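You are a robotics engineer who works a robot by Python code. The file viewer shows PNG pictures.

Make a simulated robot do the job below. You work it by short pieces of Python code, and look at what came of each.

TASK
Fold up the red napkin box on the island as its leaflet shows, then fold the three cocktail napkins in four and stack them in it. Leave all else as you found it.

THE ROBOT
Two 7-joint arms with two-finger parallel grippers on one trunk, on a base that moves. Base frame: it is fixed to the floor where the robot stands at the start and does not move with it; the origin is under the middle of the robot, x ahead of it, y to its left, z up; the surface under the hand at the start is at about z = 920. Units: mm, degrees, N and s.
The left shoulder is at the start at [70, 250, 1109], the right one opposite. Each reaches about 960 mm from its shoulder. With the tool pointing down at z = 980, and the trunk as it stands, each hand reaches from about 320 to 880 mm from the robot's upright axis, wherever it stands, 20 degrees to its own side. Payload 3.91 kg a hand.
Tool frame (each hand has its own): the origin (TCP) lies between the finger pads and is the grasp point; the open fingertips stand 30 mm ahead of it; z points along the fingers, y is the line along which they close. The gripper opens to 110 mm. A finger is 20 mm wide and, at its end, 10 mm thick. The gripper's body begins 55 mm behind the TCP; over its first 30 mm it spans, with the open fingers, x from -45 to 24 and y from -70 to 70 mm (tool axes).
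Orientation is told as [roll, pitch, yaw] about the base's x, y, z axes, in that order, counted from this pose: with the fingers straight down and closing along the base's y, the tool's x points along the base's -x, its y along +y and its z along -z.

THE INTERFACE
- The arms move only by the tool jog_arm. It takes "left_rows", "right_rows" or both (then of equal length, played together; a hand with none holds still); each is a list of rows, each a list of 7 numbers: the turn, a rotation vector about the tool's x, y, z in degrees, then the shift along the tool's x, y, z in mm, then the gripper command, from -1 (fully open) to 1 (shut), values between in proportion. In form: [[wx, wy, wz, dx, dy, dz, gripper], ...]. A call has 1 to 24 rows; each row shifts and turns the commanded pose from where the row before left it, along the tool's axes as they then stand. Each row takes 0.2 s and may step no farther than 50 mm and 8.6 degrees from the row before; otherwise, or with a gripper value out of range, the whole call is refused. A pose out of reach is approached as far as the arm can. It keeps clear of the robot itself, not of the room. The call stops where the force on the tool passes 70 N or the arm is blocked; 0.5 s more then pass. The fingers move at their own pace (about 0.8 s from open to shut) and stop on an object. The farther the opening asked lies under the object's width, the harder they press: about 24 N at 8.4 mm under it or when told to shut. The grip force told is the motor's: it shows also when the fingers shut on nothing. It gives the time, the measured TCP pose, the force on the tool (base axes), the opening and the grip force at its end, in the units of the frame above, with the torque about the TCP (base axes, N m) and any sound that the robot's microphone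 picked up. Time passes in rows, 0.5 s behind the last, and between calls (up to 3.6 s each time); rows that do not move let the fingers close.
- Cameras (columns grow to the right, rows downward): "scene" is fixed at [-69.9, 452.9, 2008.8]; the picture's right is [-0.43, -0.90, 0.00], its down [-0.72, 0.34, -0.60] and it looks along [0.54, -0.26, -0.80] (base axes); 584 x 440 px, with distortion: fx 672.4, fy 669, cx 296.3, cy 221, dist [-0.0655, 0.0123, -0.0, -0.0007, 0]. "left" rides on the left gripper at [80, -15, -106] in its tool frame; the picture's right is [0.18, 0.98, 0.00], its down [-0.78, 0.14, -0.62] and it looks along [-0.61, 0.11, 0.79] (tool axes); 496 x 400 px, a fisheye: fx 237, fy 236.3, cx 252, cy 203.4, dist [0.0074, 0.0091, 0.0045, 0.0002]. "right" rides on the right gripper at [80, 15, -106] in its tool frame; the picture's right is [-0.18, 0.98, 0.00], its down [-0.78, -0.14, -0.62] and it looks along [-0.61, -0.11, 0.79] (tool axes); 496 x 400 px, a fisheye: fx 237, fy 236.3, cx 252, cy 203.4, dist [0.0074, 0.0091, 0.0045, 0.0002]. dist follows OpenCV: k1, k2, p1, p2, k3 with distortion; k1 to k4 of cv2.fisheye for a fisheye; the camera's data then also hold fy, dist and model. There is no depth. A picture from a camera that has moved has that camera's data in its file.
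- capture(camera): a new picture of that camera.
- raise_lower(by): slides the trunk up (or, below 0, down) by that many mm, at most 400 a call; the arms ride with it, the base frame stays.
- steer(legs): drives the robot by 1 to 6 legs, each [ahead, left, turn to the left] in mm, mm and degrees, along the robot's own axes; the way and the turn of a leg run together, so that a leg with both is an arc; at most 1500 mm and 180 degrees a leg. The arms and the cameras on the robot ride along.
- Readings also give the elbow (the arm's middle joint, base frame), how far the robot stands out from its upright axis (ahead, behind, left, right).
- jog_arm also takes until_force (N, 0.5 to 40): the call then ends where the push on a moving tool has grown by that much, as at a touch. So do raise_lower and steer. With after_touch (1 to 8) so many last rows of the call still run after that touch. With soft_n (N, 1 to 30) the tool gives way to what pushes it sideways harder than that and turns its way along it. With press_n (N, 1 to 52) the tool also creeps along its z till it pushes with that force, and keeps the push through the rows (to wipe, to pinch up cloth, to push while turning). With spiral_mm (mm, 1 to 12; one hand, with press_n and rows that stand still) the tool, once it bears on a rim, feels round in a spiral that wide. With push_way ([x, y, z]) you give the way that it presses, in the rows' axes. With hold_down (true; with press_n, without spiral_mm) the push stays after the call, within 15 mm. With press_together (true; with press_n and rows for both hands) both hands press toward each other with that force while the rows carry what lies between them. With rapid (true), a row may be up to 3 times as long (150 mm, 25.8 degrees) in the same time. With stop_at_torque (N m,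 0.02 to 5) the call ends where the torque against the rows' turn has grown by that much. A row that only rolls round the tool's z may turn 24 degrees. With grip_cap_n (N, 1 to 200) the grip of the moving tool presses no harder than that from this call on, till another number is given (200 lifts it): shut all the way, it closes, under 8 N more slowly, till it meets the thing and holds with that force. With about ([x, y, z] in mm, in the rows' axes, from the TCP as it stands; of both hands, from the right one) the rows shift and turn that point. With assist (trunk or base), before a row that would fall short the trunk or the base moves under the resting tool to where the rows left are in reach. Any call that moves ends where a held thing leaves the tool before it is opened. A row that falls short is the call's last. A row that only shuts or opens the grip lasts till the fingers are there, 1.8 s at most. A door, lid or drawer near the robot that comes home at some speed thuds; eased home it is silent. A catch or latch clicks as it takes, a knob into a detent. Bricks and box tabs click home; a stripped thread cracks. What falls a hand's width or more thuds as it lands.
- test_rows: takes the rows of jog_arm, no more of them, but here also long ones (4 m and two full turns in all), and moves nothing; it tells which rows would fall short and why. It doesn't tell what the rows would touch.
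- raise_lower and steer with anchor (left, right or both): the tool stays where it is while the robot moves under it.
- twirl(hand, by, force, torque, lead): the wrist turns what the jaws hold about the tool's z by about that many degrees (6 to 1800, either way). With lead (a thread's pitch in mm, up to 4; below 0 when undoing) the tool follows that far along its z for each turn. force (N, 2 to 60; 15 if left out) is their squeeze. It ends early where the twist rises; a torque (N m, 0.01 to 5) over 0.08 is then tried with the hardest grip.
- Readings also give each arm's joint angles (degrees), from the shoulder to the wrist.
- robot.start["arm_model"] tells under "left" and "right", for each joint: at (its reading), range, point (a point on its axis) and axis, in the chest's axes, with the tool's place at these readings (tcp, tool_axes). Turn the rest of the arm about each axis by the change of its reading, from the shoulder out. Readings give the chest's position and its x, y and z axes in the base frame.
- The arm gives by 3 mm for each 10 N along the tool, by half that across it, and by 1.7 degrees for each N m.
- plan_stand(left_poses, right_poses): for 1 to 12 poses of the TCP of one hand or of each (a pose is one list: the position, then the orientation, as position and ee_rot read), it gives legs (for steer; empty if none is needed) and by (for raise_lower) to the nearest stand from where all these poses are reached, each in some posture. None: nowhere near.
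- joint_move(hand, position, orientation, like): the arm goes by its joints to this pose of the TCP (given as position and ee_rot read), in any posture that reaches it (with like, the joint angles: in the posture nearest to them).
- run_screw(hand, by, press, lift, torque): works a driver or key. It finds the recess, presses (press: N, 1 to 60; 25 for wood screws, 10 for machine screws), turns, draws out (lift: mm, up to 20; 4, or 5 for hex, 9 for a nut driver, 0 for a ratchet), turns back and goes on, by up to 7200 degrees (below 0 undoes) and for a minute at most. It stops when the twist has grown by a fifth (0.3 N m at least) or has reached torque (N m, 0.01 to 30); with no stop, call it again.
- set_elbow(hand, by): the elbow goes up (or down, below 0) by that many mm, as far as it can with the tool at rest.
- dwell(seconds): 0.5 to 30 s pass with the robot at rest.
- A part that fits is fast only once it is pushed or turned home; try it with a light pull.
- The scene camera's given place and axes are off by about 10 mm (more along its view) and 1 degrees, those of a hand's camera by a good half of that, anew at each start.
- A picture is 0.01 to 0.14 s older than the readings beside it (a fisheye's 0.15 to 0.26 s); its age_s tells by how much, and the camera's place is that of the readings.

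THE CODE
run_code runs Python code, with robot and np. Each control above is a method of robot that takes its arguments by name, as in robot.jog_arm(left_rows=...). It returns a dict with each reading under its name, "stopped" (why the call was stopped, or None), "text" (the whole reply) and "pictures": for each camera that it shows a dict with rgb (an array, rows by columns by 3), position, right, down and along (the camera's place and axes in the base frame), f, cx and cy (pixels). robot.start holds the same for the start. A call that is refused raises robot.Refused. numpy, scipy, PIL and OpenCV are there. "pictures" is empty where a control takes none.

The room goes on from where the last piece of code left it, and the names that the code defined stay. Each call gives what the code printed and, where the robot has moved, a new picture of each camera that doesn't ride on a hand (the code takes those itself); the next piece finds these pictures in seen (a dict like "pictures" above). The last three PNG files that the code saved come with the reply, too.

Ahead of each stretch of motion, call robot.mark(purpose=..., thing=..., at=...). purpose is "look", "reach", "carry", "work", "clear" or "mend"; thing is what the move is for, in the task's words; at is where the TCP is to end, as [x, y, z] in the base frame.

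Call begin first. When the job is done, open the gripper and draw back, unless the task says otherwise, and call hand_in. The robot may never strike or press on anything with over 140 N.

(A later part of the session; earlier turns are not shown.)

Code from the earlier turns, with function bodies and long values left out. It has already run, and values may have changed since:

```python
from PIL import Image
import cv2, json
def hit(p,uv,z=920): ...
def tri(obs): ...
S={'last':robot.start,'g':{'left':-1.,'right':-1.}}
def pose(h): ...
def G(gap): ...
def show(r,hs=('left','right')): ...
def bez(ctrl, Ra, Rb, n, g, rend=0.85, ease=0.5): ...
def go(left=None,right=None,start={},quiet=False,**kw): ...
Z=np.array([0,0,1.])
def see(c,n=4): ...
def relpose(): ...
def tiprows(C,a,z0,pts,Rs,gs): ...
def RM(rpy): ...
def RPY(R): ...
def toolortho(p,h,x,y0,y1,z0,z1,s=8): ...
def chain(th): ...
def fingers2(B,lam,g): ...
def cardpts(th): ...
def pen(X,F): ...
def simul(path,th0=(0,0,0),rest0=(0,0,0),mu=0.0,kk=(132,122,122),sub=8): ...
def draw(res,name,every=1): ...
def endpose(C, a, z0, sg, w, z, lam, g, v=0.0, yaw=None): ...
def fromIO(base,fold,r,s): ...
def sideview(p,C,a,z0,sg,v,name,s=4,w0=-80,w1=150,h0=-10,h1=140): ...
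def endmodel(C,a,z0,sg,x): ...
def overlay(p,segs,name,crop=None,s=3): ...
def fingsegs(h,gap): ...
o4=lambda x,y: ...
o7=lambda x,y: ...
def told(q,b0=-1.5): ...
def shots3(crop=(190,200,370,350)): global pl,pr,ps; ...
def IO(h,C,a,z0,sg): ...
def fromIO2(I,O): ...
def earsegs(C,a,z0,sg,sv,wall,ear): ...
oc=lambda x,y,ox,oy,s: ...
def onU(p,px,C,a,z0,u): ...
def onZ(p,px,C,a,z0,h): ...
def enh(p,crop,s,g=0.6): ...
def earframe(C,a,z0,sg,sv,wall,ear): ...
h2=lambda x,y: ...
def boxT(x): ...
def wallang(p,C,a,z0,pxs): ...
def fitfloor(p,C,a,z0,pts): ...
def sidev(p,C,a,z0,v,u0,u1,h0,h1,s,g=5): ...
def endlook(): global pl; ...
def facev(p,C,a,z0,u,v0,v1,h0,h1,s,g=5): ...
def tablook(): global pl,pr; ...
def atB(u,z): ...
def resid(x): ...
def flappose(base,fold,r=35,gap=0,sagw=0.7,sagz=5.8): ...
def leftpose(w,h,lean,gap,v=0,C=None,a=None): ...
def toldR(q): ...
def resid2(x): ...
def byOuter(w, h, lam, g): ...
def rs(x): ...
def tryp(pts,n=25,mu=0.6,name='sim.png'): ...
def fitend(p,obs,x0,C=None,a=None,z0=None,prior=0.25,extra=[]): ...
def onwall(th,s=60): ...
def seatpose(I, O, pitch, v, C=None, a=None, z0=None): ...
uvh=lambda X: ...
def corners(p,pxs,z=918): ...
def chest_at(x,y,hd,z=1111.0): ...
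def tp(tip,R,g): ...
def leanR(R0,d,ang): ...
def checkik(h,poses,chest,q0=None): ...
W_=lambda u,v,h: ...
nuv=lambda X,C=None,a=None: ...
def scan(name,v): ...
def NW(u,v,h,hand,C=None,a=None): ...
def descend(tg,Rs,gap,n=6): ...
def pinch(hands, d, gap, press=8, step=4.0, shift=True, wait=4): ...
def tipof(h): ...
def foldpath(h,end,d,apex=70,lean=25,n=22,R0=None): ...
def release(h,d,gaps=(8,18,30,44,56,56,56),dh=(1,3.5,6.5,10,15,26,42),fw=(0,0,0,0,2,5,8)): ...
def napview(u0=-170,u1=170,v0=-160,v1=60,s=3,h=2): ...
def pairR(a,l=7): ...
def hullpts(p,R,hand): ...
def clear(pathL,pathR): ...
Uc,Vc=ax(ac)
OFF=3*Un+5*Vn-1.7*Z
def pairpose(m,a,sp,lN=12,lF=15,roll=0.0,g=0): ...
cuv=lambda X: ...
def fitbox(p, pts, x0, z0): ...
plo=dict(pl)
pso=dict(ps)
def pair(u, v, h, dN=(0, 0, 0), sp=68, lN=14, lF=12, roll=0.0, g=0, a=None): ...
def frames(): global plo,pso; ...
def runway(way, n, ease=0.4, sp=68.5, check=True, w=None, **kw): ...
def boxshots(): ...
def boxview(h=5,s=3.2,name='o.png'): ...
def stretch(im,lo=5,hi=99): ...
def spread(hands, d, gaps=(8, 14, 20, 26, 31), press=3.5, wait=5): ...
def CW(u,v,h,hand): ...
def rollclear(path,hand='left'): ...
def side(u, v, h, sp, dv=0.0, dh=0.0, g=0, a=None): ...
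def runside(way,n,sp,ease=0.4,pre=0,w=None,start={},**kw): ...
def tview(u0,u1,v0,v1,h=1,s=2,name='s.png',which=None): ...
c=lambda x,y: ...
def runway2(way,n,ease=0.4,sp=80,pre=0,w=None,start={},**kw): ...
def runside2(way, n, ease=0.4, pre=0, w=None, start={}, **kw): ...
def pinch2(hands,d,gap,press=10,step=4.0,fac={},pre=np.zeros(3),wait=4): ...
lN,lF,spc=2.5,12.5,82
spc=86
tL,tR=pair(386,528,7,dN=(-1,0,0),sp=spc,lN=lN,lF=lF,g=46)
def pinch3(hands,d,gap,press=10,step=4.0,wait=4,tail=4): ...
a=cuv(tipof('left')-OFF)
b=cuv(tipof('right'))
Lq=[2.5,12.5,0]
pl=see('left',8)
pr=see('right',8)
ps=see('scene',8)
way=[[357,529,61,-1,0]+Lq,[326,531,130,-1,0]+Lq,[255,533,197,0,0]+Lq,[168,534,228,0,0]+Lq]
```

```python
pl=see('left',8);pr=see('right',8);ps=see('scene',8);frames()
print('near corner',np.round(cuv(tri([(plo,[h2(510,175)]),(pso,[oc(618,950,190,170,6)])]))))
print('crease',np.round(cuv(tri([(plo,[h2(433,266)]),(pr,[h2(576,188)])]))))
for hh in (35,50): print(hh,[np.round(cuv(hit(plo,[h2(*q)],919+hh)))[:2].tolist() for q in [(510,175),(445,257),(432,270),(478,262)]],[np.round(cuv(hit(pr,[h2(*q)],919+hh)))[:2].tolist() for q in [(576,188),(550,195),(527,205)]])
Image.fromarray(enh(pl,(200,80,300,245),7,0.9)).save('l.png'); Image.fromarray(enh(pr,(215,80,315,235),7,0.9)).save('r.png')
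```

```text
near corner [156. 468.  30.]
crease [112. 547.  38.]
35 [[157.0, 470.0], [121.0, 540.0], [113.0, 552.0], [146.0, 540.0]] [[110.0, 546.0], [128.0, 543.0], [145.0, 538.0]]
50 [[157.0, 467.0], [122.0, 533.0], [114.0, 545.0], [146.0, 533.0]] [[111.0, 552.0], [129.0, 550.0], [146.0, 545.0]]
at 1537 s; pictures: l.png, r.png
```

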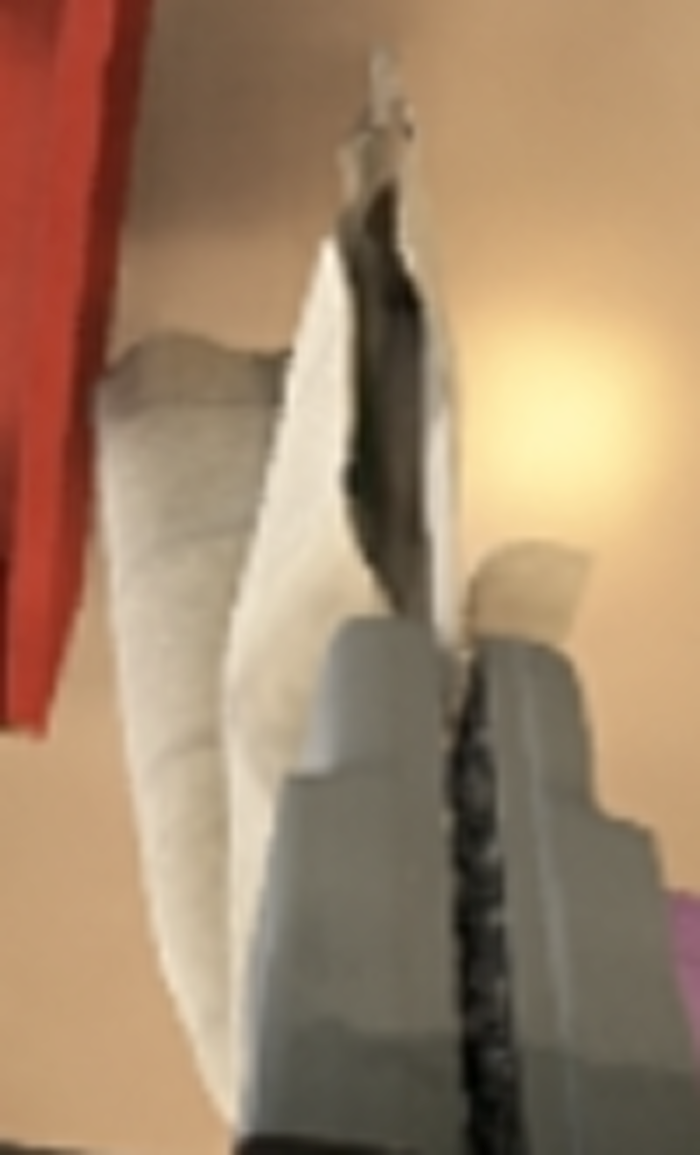

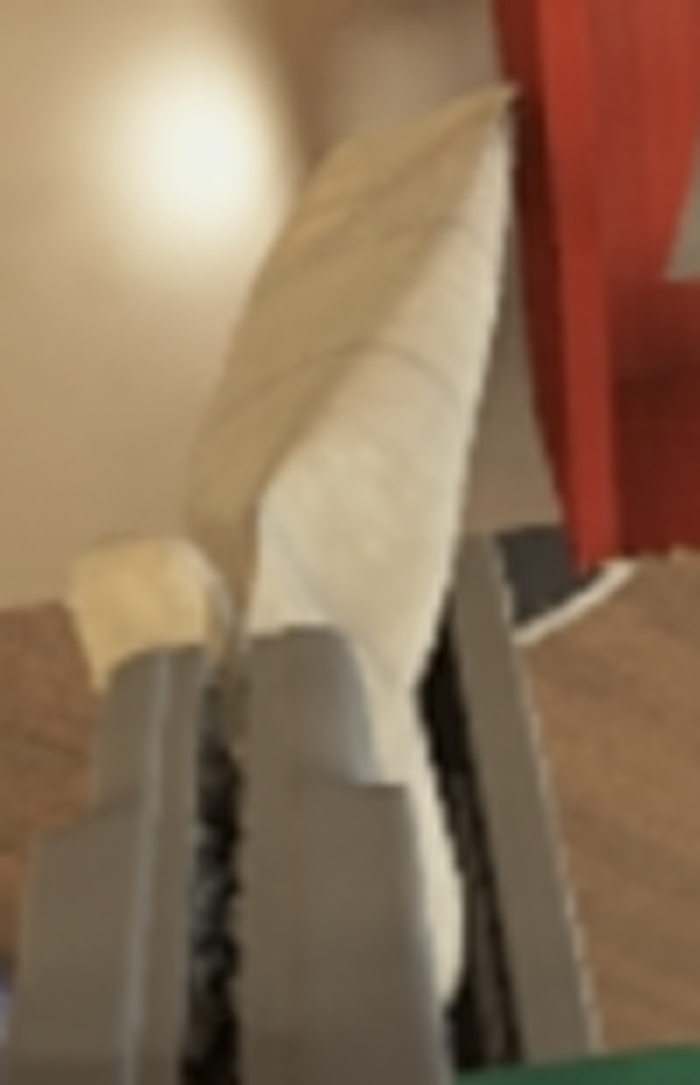

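```python
way=[[168,534,228,0,0]+Lq,[148,535,226,-14,0]+Lq,[90,531,210,-13,0]+Lq,[18,532,173,-5,0]+Lq,[-44,533,138,0,0]+Lq]
robot.mark(purpose='carry',thing='cream cocktail napkin',at=[float(x) for x in CW(-44,581,167,'right')])
r=runway2(way,22,ease=0.6,sp=84.5)
boxshots(); boxview(8,2.4); Image.fromarray(enh(pl,(200,60,390,220),6,0.9)).save('l.png')
Image.fromarray(enh(pr,(130,70,290,210),7,0.9)).save('r.png')
```

```text
t 1542.5 stopped: None
  left p [493.9, 42.5, 1085.8] rpy [-0.1, -2.3, 9.9] F [0.7, -0.1, 0.0] M [0.0, 0.11, 0.01] gap 2.9 gf 23.9 
     q [116.6, -10.8, -94.7, 75.4, 115.3, -87.2, 84.5] elb [364.1, 394.0, 1283.9]
  right p [582.0, 56.4, 1087.0] rpy [0.1, -12.6, -170.4] F [0.5, -0.2, -0.2] M [0.04, 0.06, -0.05] gap 2.7 gf 19.9 
     q [112.1, 39.7, -97.4, 91.6, -62.9, 103.9, 54.0] elb [426.9, -250.1, 1228.9]
   left joints allow a turn about the tool's z of: [170.0, -100.0] | right joints allow a turn about the tool's z of: [140.0, -160.0] | stops so far: 4, the hardest at 116 N
tips [-45. 490. 139.] [-44. 577. 139.] 11
at 1543 s; pictures: scene, o.png, l.png, r.png
```

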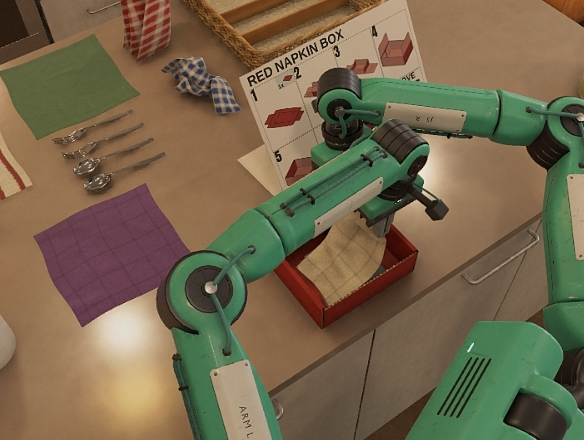

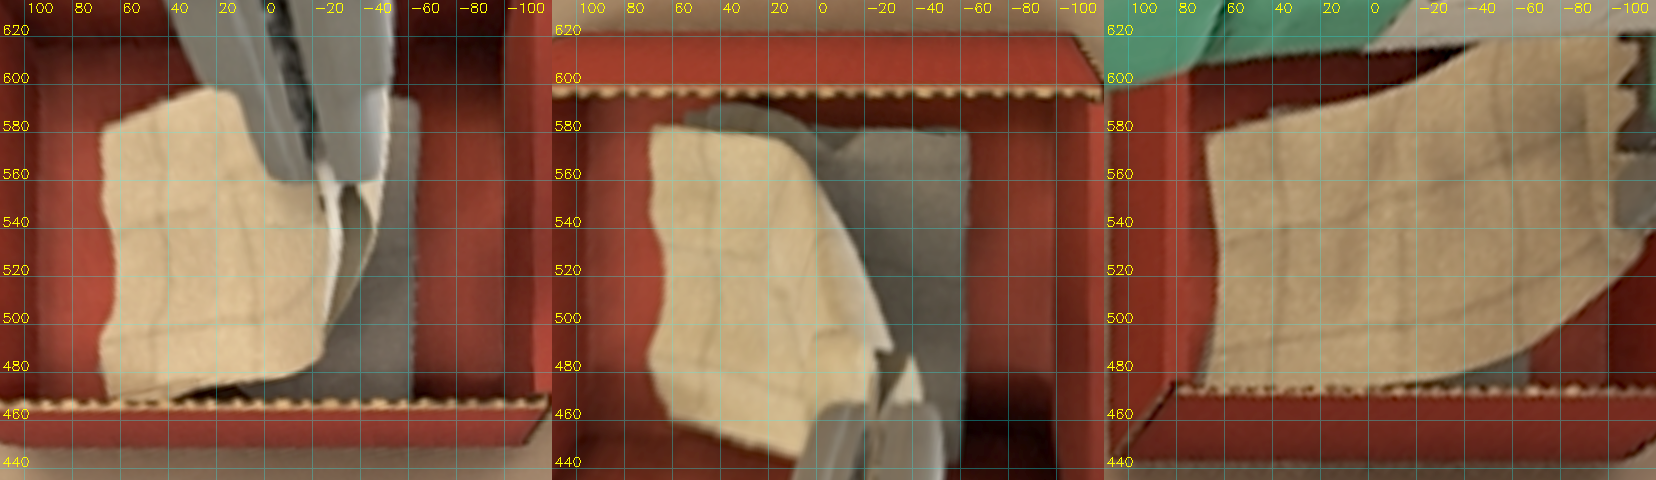

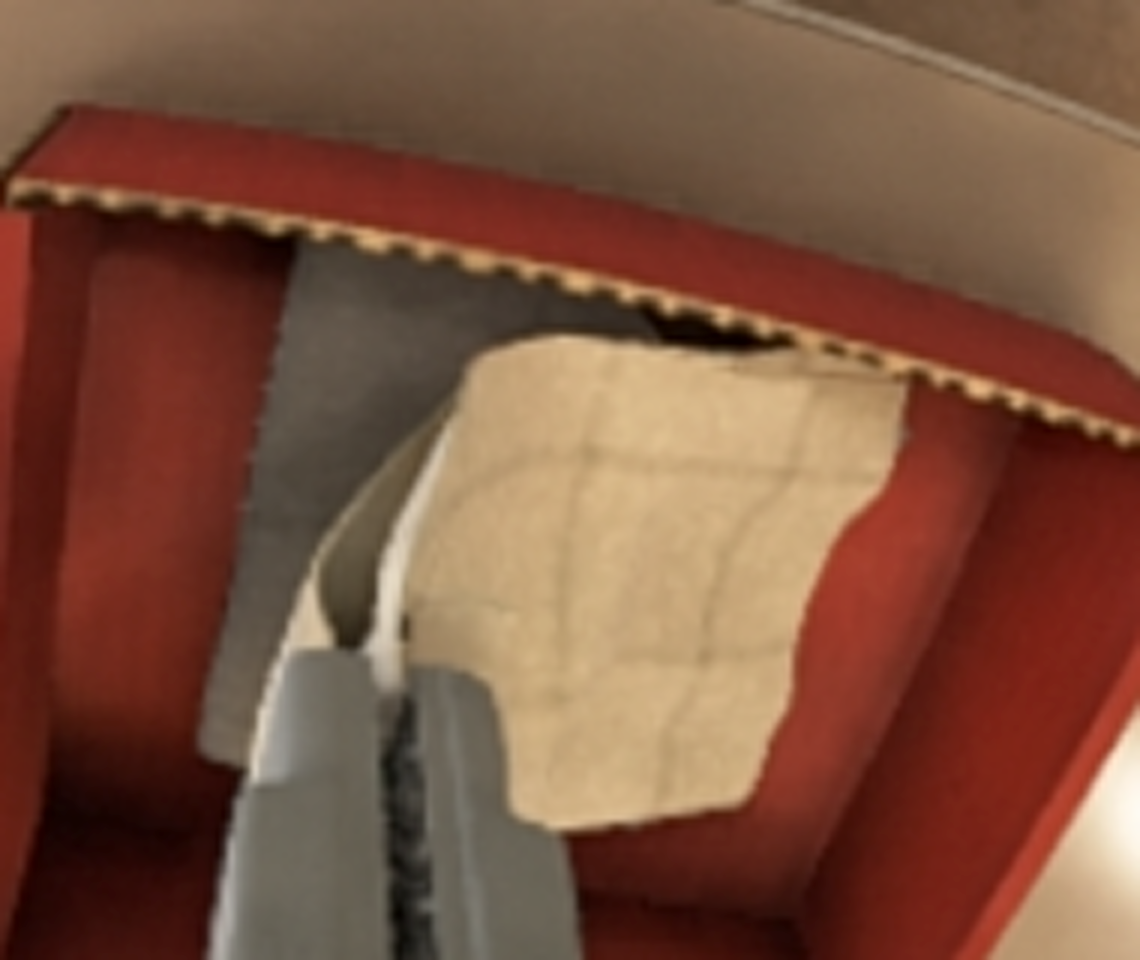

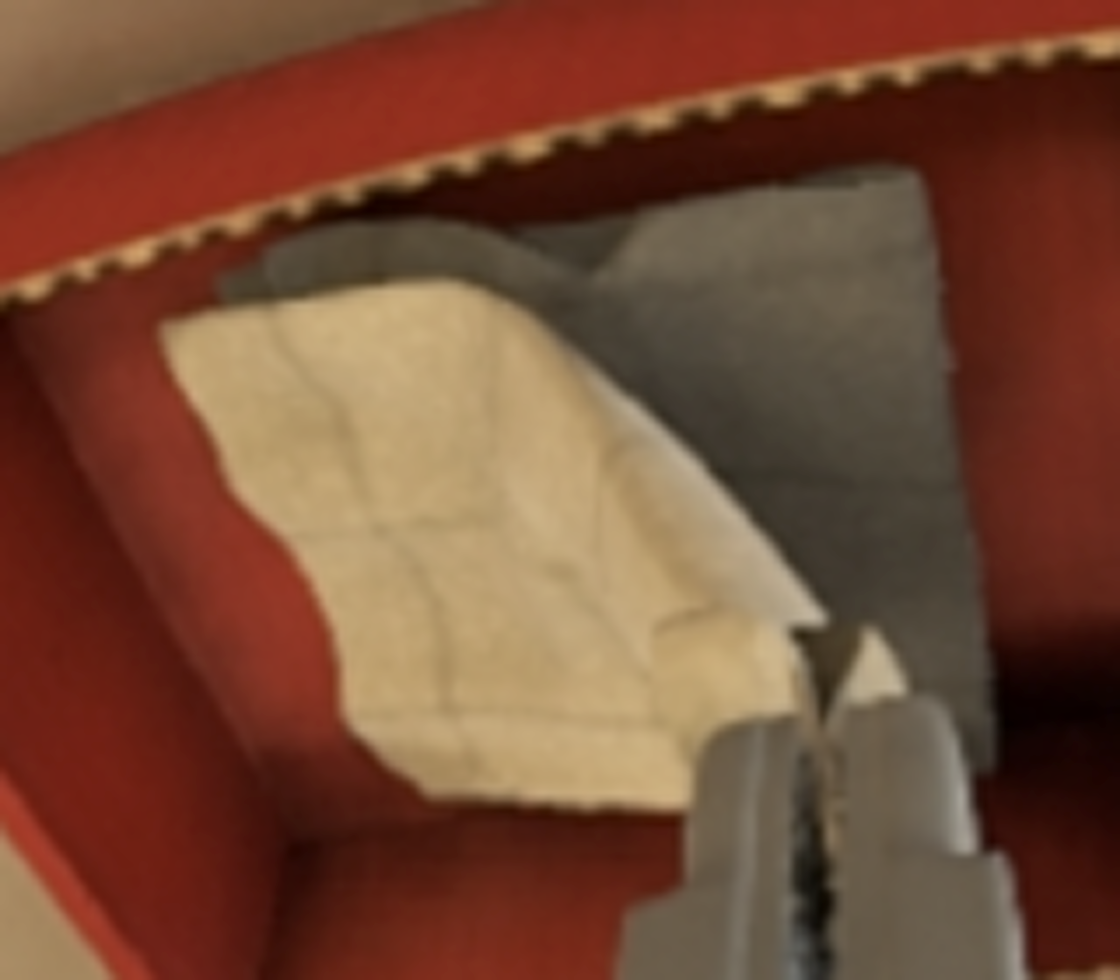

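```python
way=[[-44.5,533.5,139,0,0]+Lq,[-58,531,108,0,0]+Lq,[-52,529,88,0,0]+Lq,[-28,527,75,0,0]+Lq,[-2,525,55,0,0]+Lq,[14,524,34,0,0]+Lq]
robot.mark(purpose='work',thing='cream cocktail napkin',at=[float(x) for x in CW(14,572,50,'right')])
r=runway2(way,18,ease=0.5,sp=84.5)
boxshots(); boxview(14,2.4); Image.fromarray(enh(pl,(150,90,370,240),5,0.9)).save('l.png')
Image.fromarray(enh(pr,(130,90,350,240),5,0.9)).save('r.png')
```

```text
t 1546.6 stopped: None
  left p [475.6, 99.9, 981.7] rpy [0.3, -2.5, 9.4] F [0.9, -0.4, 0.2] M [0.02, 0.13, 0.01] gap 2.9 gf 23.8 
     q [111.4, -3.3, -102.8, 91.4, 108.8, -76.7, 89.6] elb [378.1, 450.0, 1252.9]
  right p [561.2, 111.7, 981.8] rpy [-0.5, -12.4, -169.8] F [0.4, 0.0, 0.0] M [0.02, 0.06, -0.04] gap 2.7 gf 20.7 
     q [104.0, 35.7, -100.5, 97.1, -68.3, 92.2, 59.8] elb [452.0, -223.0, 1190.0]
   left joints allow a turn about the tool's z of: [170.0, -100.0] | right joints allow a turn about the tool's z of: [130.0, -160.0] | stops so far: 4, the hardest at 116 N
tips [ 15. 482.  34.] [ 15. 566.  34.] 13
at 1547 s; pictures: scene, o.png, l.png, r.png
```

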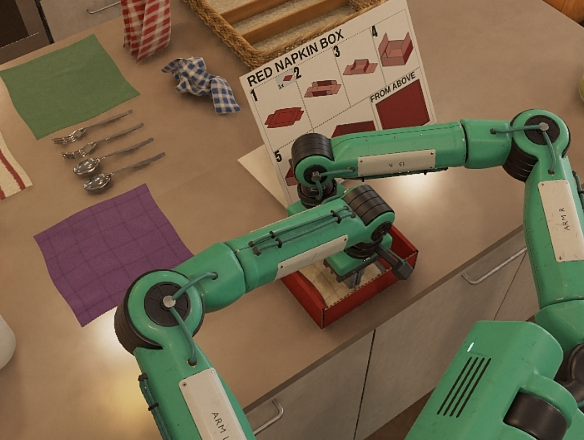

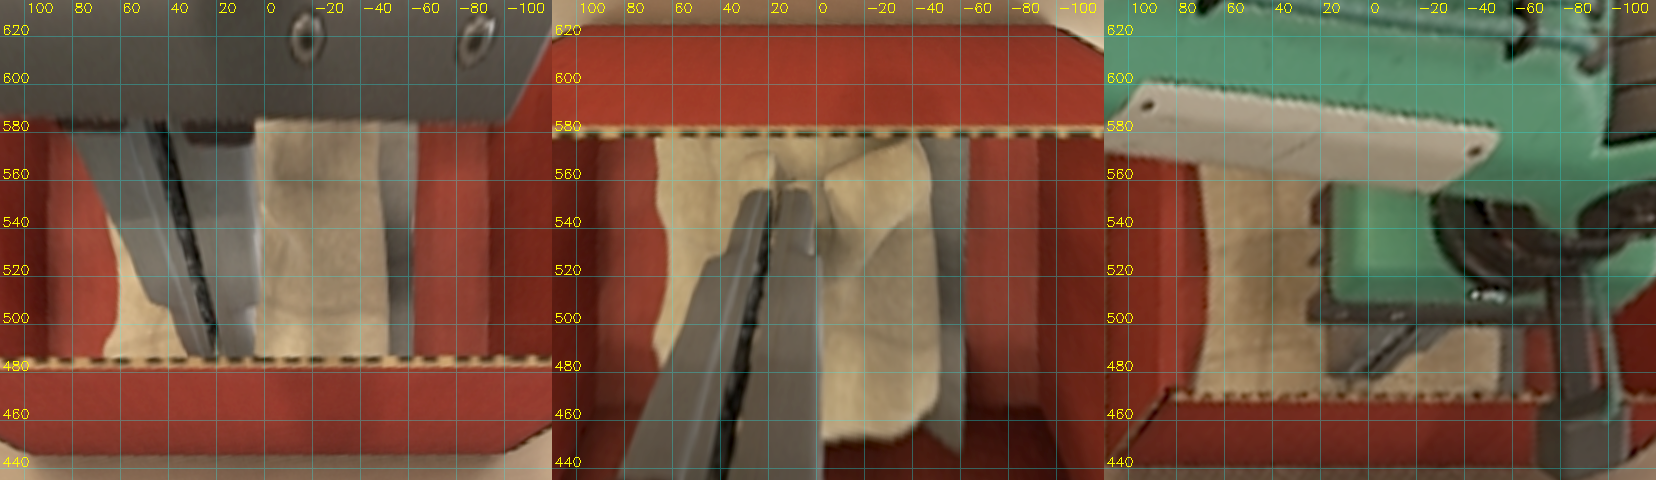

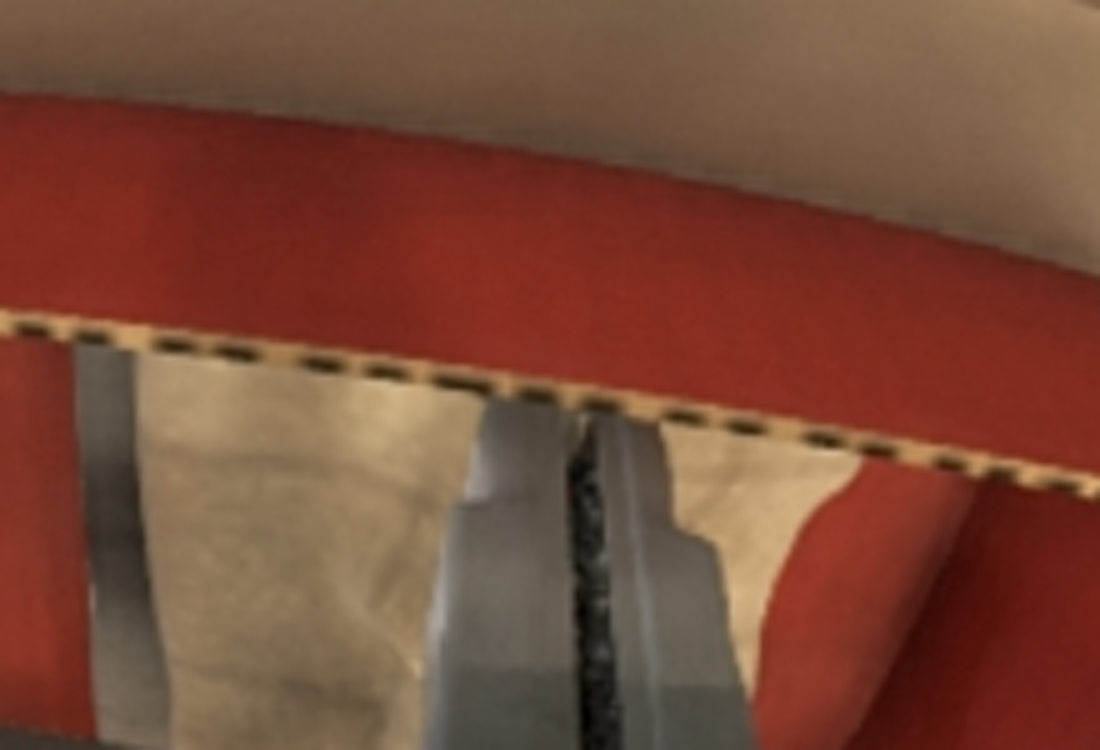

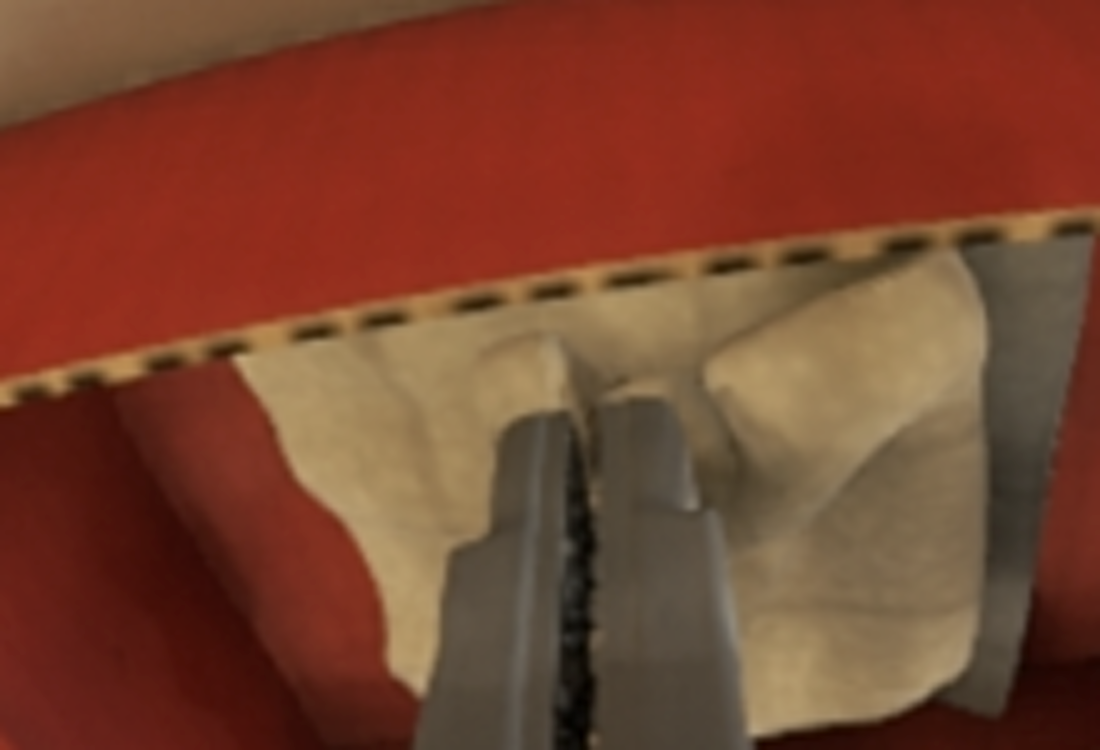

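```python
way=[[15,524,34,0,0]+Lq,[14.5,524,25,0,0]+Lq,[13.5,524,17,0,0]+Lq]
r=runway2(way,3,ease=0.3,sp=84.5,quiet=True)
robot.mark(purpose='clear',thing='cream cocktail napkin',at=[float(x) for x in CW(35,590,150,'right')])
r=spread(['left','right'],Uc,gaps=(9,15,21,27,33,39,44,47),press=5,wait=7)
print(np.round(cuv(tipof('left')-OFF),1),np.round(cuv(tipof('right')),1))
pL0,RL0=pose('left'); pR0,RR0=pose('right')
oL=[(pL0+Z*d,RL0,G(47)) for d in (6,20,45,75,100,112)]; oR=[(pR0-RR0[:,2]*d*0.5+Z*d*0.5,RR0,G(47)) for d in (6,20,45,75,100,112)]
print(clear(oL,oR)); go(oL,oR,quiet=True)
boxshots(); boxview(16,2.4); Image.fromarray(enh(pl,(150,50,370,240),5,0.9)).save('l.png')
Image.fromarray(enh(pr,(130,50,350,240),5,0.9)).save('r.png')
```

```text
tips [ 13. 482.  18.] [ 13. 566.  19.] 13
t 1551.3 stopped: None
  left p [471.9, 119.8, 963.2] rpy [-0.1, -2.5, 9.8] F [0.6, -0.2, -0.2] M [0.01, 0.09, 0.0] gap 46.6 gf 0.1 
     q [110.0, -0.5, -103.9, 95.0, 106.6, -75.0, 90.9] elb [380.0, 469.9, 1243.9]
  right p [556.9, 132.2, 960.4] rpy [0.1, -12.6, -170.5] F [0.7, 0.0, 0.2] M [-0.01, 0.07, -0.03] gap 47.4 gf 0.1 
     q [102.1, 33.1, -101.0, 96.6, -69.6, 90.5, 62.2] elb [461.1, -205.1, 1180.1]
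   left joints allow a turn about the tool's z of: [170.0, -100.0] | right joints allow a turn about the tool's z of: [130.0, -160.0] | stops so far: 4, the hardest at 116 N
[ 34.8 481.6  15.9] [ 35.5 564.7  12.1]
[12, 14, 16, 19, 22, 23]
at 1553 s; pictures: scene, o.png, l.png, r.png
```

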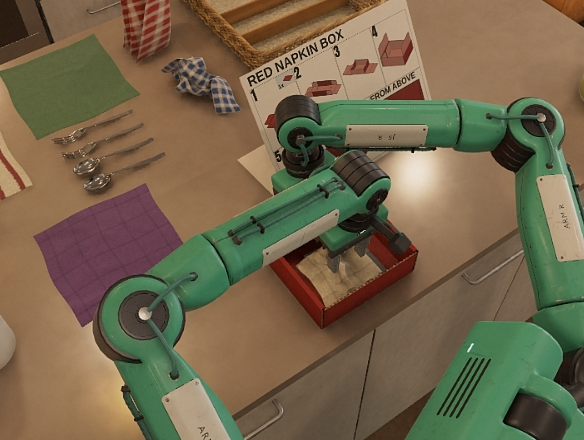

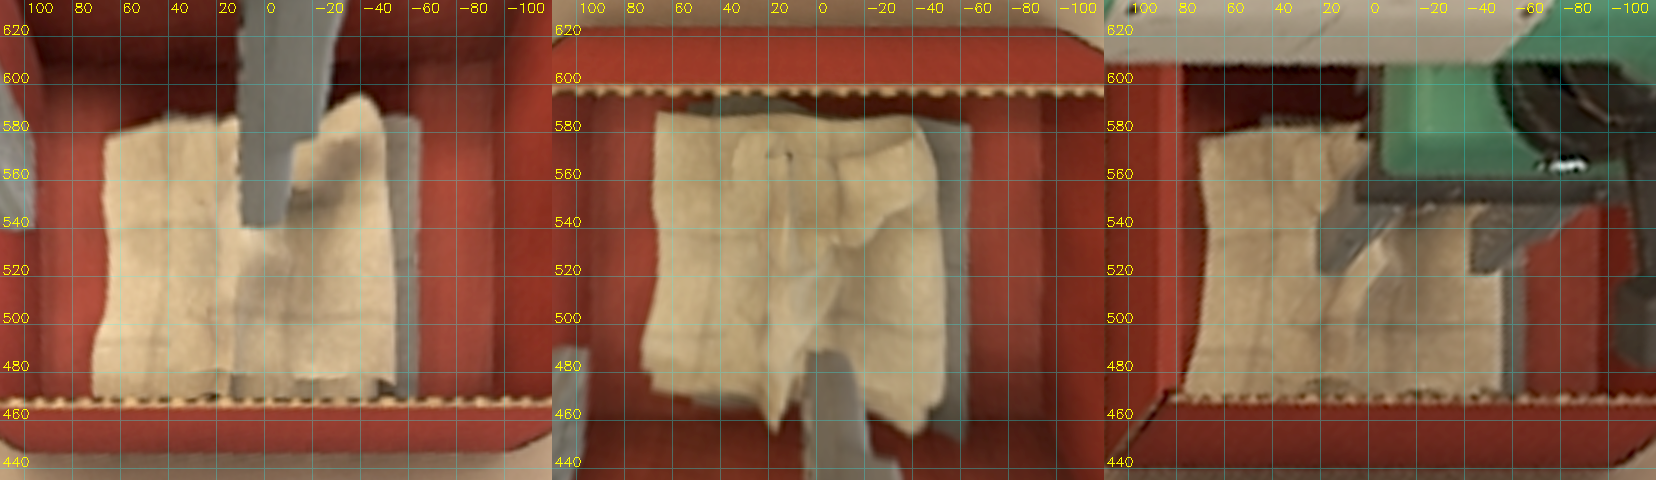

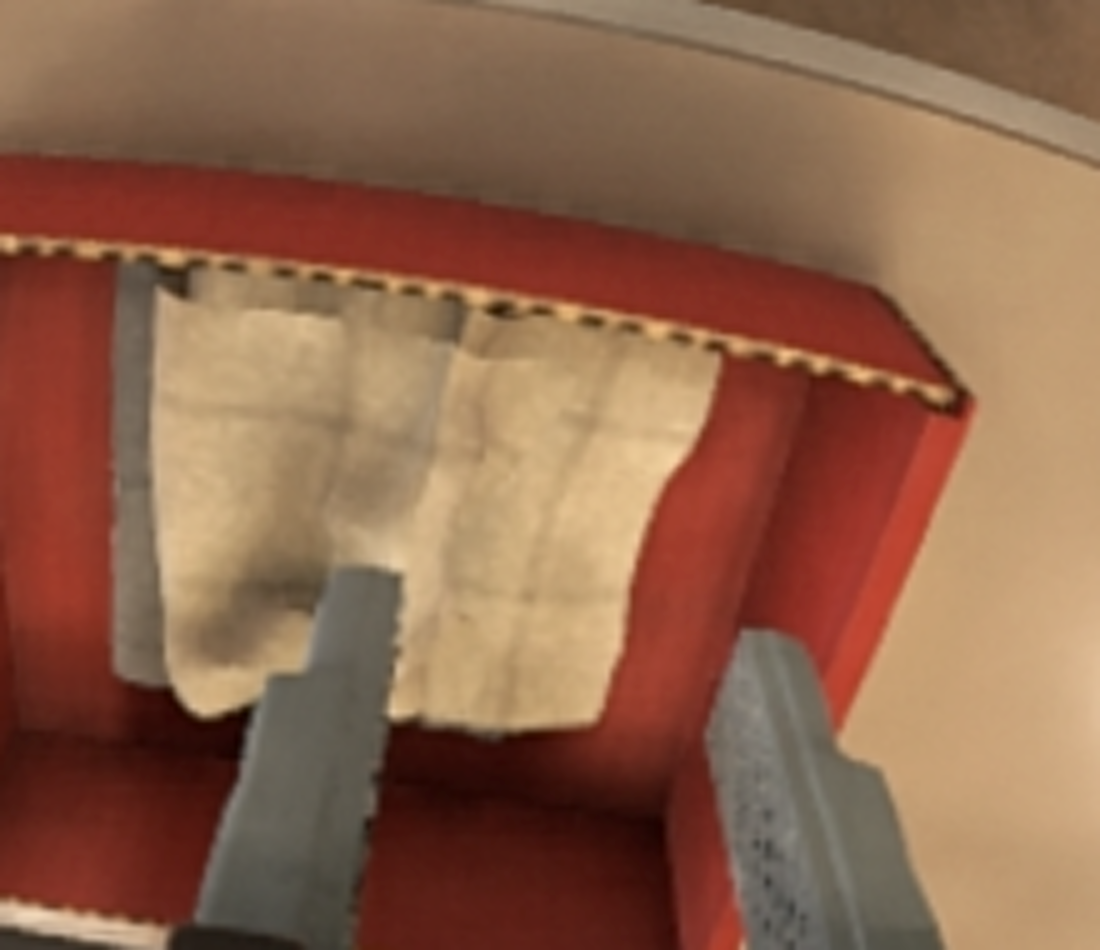

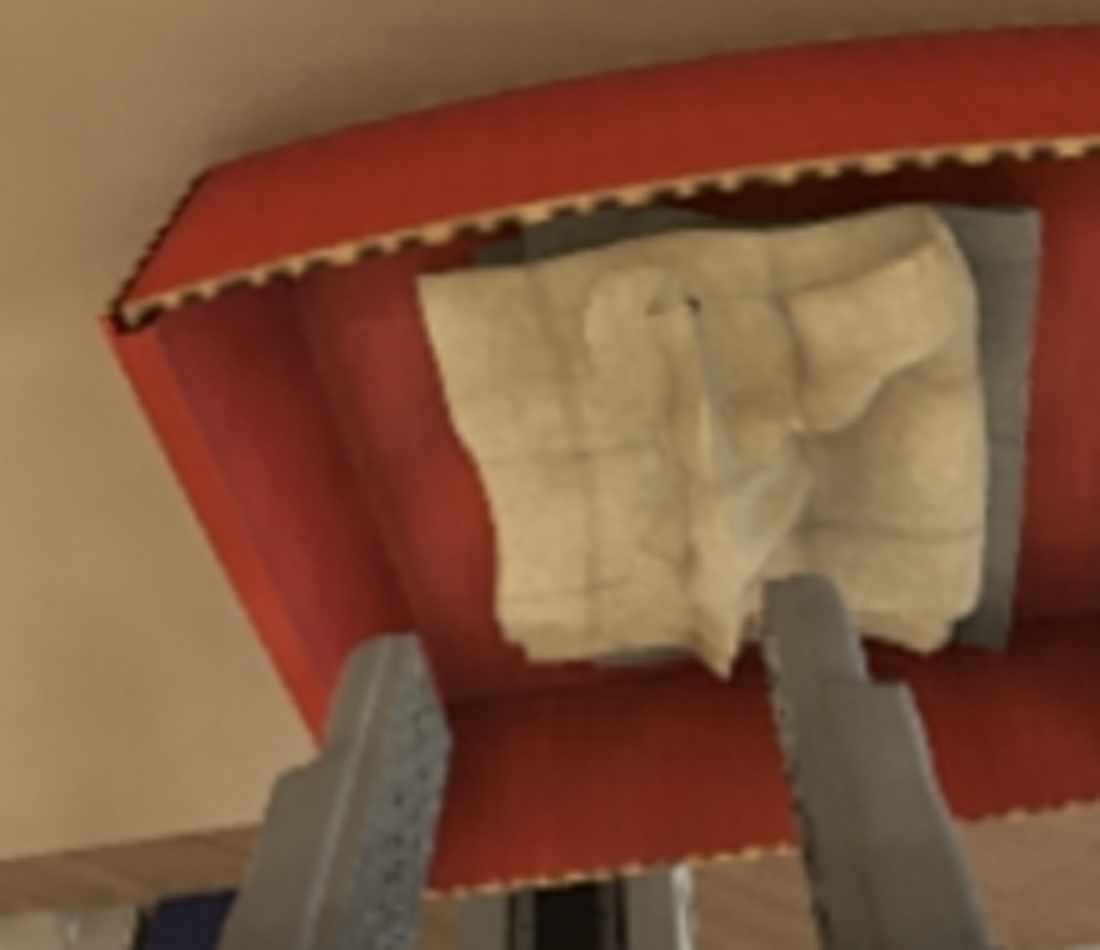

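```python
pl=see('left',10);pr=see('right',10);ps=see('scene',10);frames()
def st(p,crop,s):
    im=cv2.resize(p['rgb'][crop[1]:crop[3],crop[0]:crop[2]],None,fx=s,fy=s,interpolation=cv2.INTER_CUBIC); g=im[...,1].astype(float)
    m=(im[...,1]>0.62*im[...,0]); a,b=np.percentile(g[m],[12,99.7]); o=np.clip((g-a)/(b-a),0,1)*255; o=np.repeat(o[...,None],3,2).astype(np.uint8); o[~m]=im[~m]; return o
Image.fromarray(st(pl,(170,95,305,205),8)).save('l.png'); Image.fromarray(st(pr,(205,80,345,195),8)).save('r.png'); Image.fromarray(st(ps,(292,230,392,315),11)).save('s.png')
print('ridge near',np.round(cuv(tri([(plo,[oc(458,335,150,50,5)]),(pr,[oc(722,672,130,50,5)])]))))
print('bump',np.round(cuv(tri([(plo,[oc(205,715,150,50,5)]),(pr,[oc(938,235,130,50,5)])]))))
```

```text
ridge near [ 16. 472.  30.]
bump [-38. 585.  28.]
at 1553 s; pictures: l.png, r.png, s.png
```

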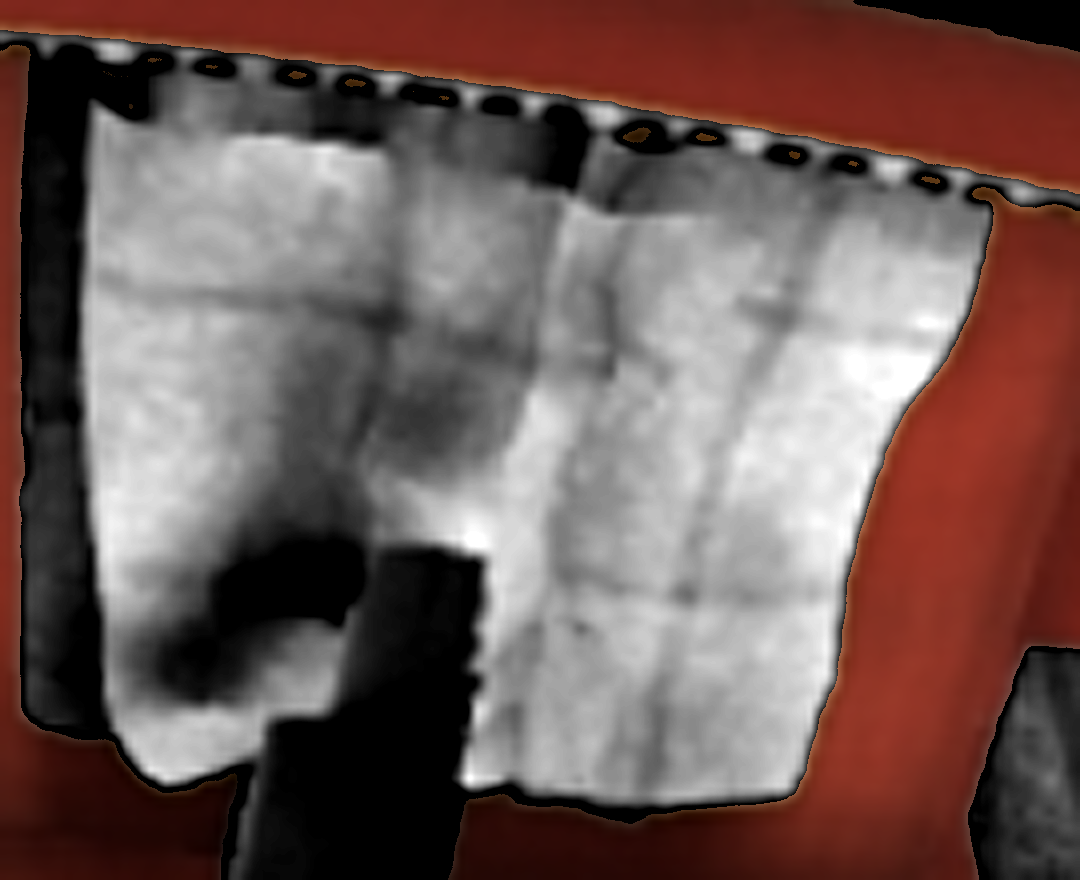

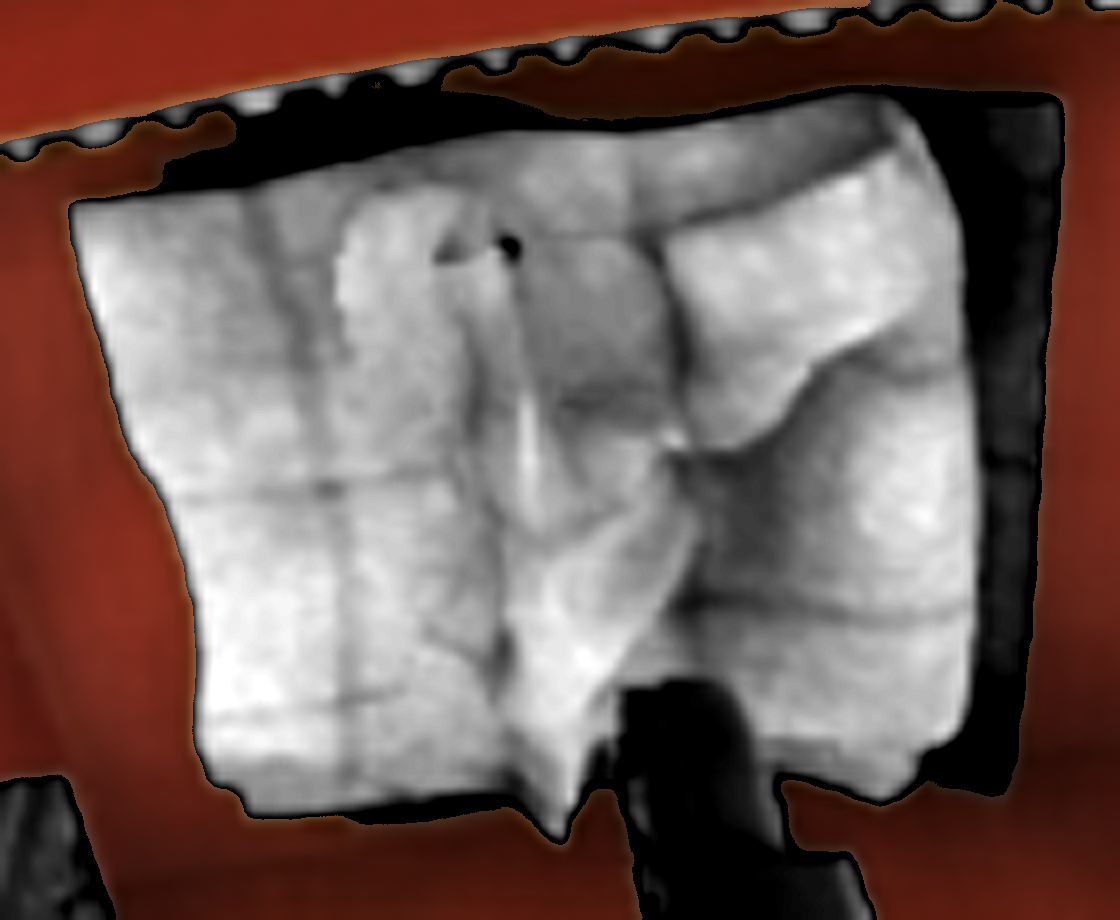

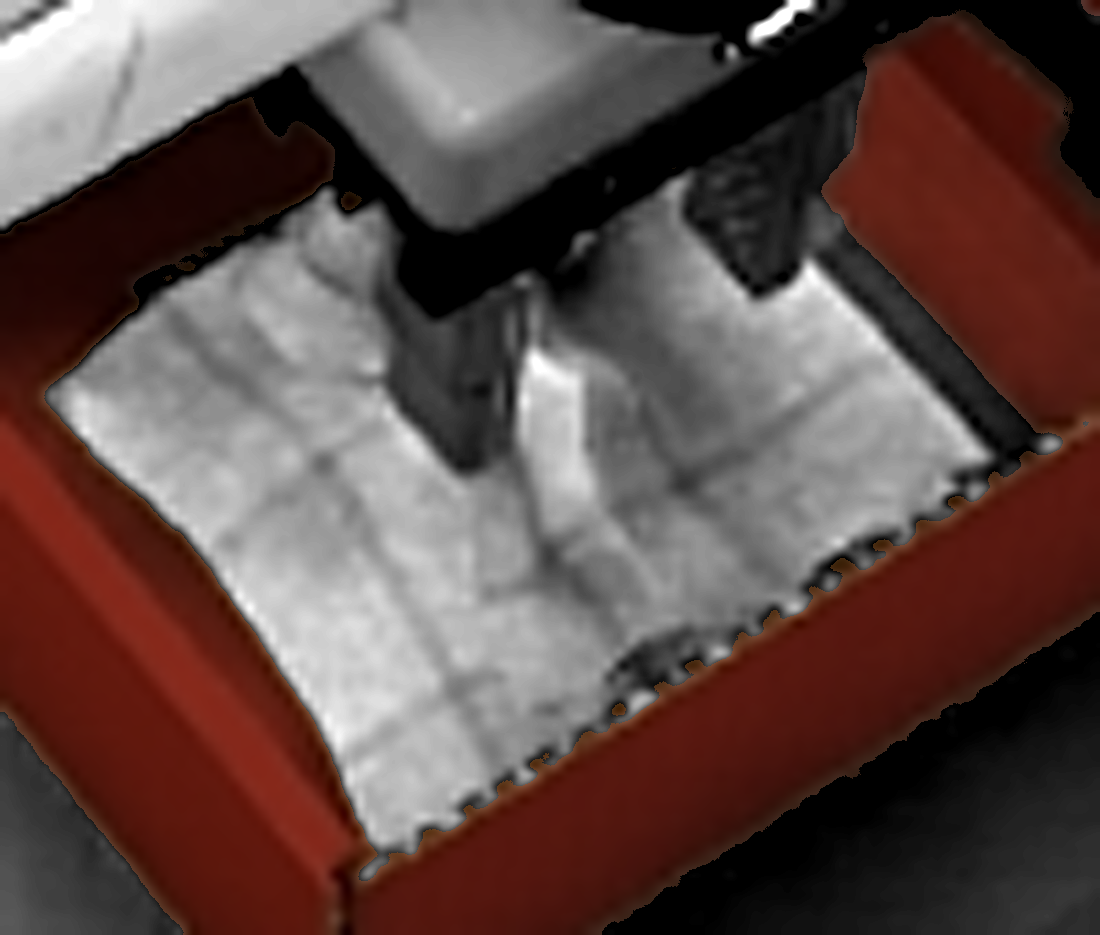

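```python
robot.mark(purpose='work',thing='cream cocktail napkin',at=[float(x) for x in CW(26,570,38,'right')])
tL,tR=pair(11.5,523.5,13,sp=81.5,lN=2.5,lF=12.5,g=24)
pL0,RL0=pose('left'); pR0,RR0=pose('right')
pathL=bez([pL0,tL[0]+Z*60,tL[0]+Z*25,tL[0]],RL0,tL[1],9,G(24),ease=0.8); pathR=bez([pR0,tR[0]+Z*60+Vc*8,tR[0]+Z*25+Vc*3,tR[0]],RR0,tR[1],9,G(24),ease=0.8)
print(clear(pathL,pathR)); r=go(pathL,pathR)
def smooth(hands,d,g0,gaps,press=5,wait=6):
    a={}
    for h in hands:
        p,R=pose(h); g_=g0; rows=[[0,0,0,0,0,0,G(g0)]]*wait
        for g in gaps:
            s=R.T@(np.array(d)*(g-g_)/2); g_=g; rows.append([0,0,0,*[float(x) for x in s],G(g)])
        rows.append([0,0,0,0,0,0,G(gaps[-1])])
        a[h+'_rows']=rows; S['g'][h]=G(gaps[-1])
    r=robot.jog_arm(**a,press_n=press); S['last']=r; show(r); return r
pl=see('left',6);pr=see('right',6);frames()
Image.fromarray(enh(pl,(170,130,350,240),6,0.9)).save('l.png'); Image.fromarray(enh(pr,(160,130,340,240),6,0.9)).save('r.png')
```

```text
[23, 22, 20, 18, 16, 14, 12, 11, 10]
t 1555.4 stopped: None
  left p [478.1, 96.8, 960.1] rpy [0.0, -2.5, 9.8] F [0.7, -0.1, -0.1] M [-0.01, 0.1, 0.0] gap 23.7 gf 0.0 
     q [109.3, -3.7, -103.5, 91.1, 106.8, -75.6, 90.5] elb [383.9, 448.0, 1236.8]
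  right p [561.0, 108.2, 961.4] rpy [0.3, -12.3, -170.0] F [0.8, -0.1, 0.5] M [0.01, 0.09, -0.03] gap 24.3 gf 0.1 
     q [102.6, 35.9, -101.4, 97.7, -70.1, 91.2, 60.0] elb [453.1, -224.0, 1179.9]
   left joints allow a turn about the tool's z of: [170.0, -100.0] | right joints allow a turn about the tool's z of: [130.0, -160.0] | stops so far: 4, the hardest at 116 N
at 1555 s; pictures: scene, l.png, r.png
```

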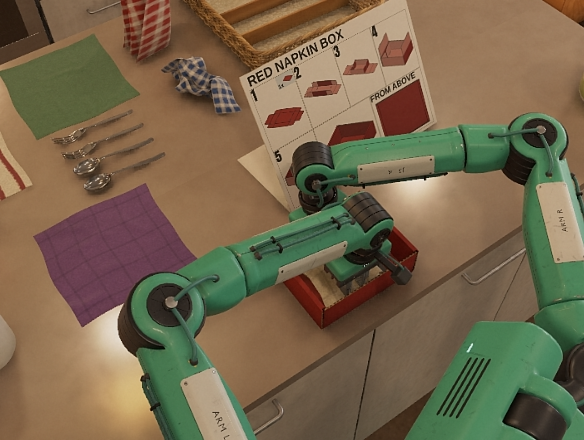

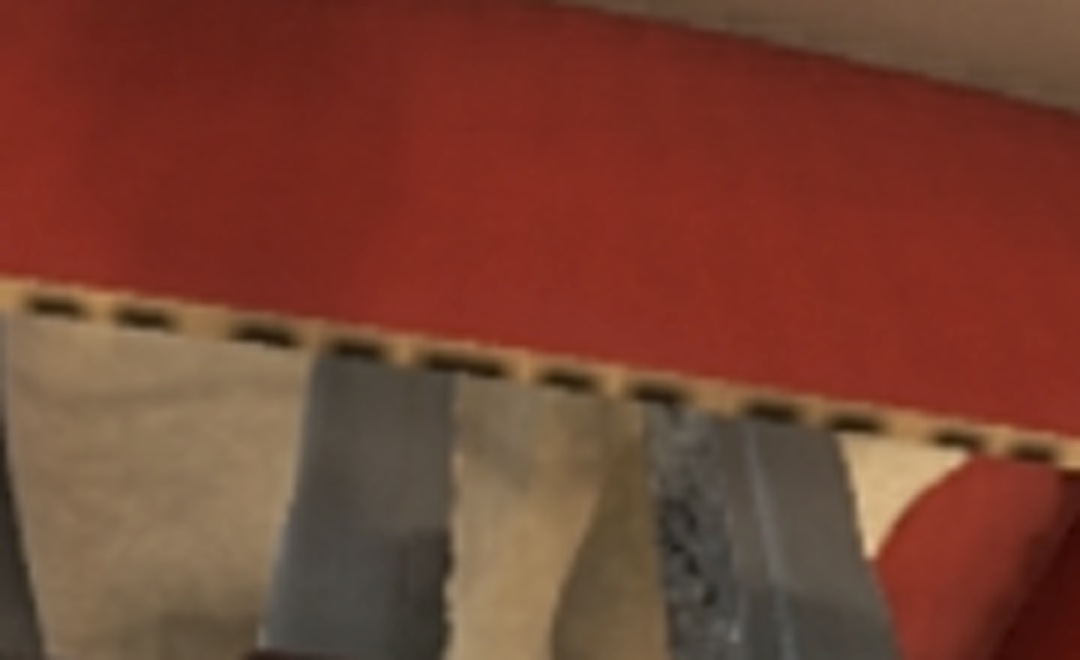

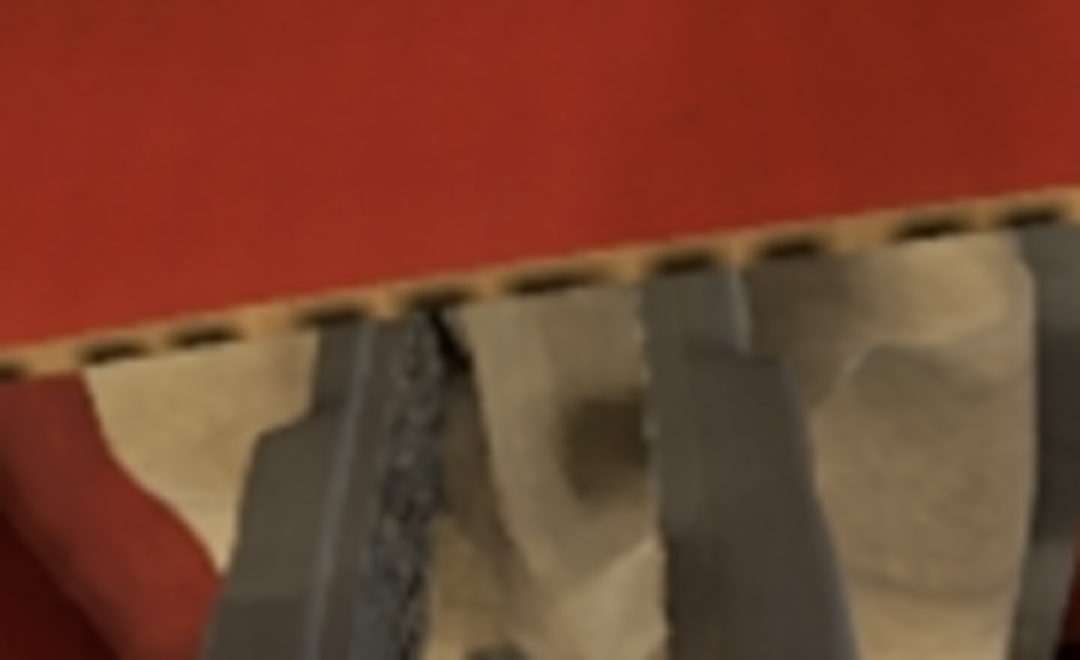

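```python
r=smooth(['left','right'],Uc,24,(29,34,39,44,49,54),press=4.5,wait=7)
print(np.round(cuv(tipof('left')-OFF),1),np.round(cuv(tipof('right')),1))
robot.mark(purpose='clear',thing='cream cocktail napkin',at=[float(x) for x in CW(26,590,150,'right')])
pL0,RL0=pose('left'); pR0,RR0=pose('right')
oL=[(pL0+Z*d,RL0,G(54)) for d in (6,20,45,75,100,115)]; oR=[(pR0-RR0[:,2]*d*0.5+Z*d*0.5,RR0,G(54)) for d in (6,20,45,75,100,115)]
print(clear(oL,oR)); go(oL,oR,quiet=True)
pl=see('left',10);pr=see('right',10);ps=see('scene',10);frames(); boxview(16,2.4)
Image.fromarray(st(pl,(170,90,315,205),7)).save('l.png'); Image.fromarray(st(pr,(200,75,345,195),7)).save('r.png')
```

```text
t 1558.5 stopped: None
  left p [475.9, 110.6, 956.4] rpy [-0.5, -2.5, 9.9] F [0.7, -1.5, 3.7] M [-0.1, 0.06, 0.0] gap 54.1 gf 0.4 
     q [108.9, -1.6, -103.7, 93.4, 105.9, -74.8, 90.8] elb [383.1, 463.1, 1235.1]
  right p [556.9, 121.7, 957.1] rpy [0.1, -12.4, -169.9] F [1.3, -1.7, 5.0] M [0.04, 0.06, -0.04] gap 53.6 gf 0.1 
     q [102.0, 34.4, -101.1, 97.4, -70.2, 90.6, 61.1] elb [458.0, -214.0, 1177.2]
   left joints allow a turn about the tool's z of: [170.0, -100.0] | right joints allow a turn about the tool's z of: [130.0, -160.0] | stops so far: 4, the hardest at 116 N
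[ 24.9 484.    9.1] [ 25.  563.    8.8]
[8, 10, 12, 15, 18, 20]
at 1560 s; pictures: scene, o.png, l.png, r.png
```

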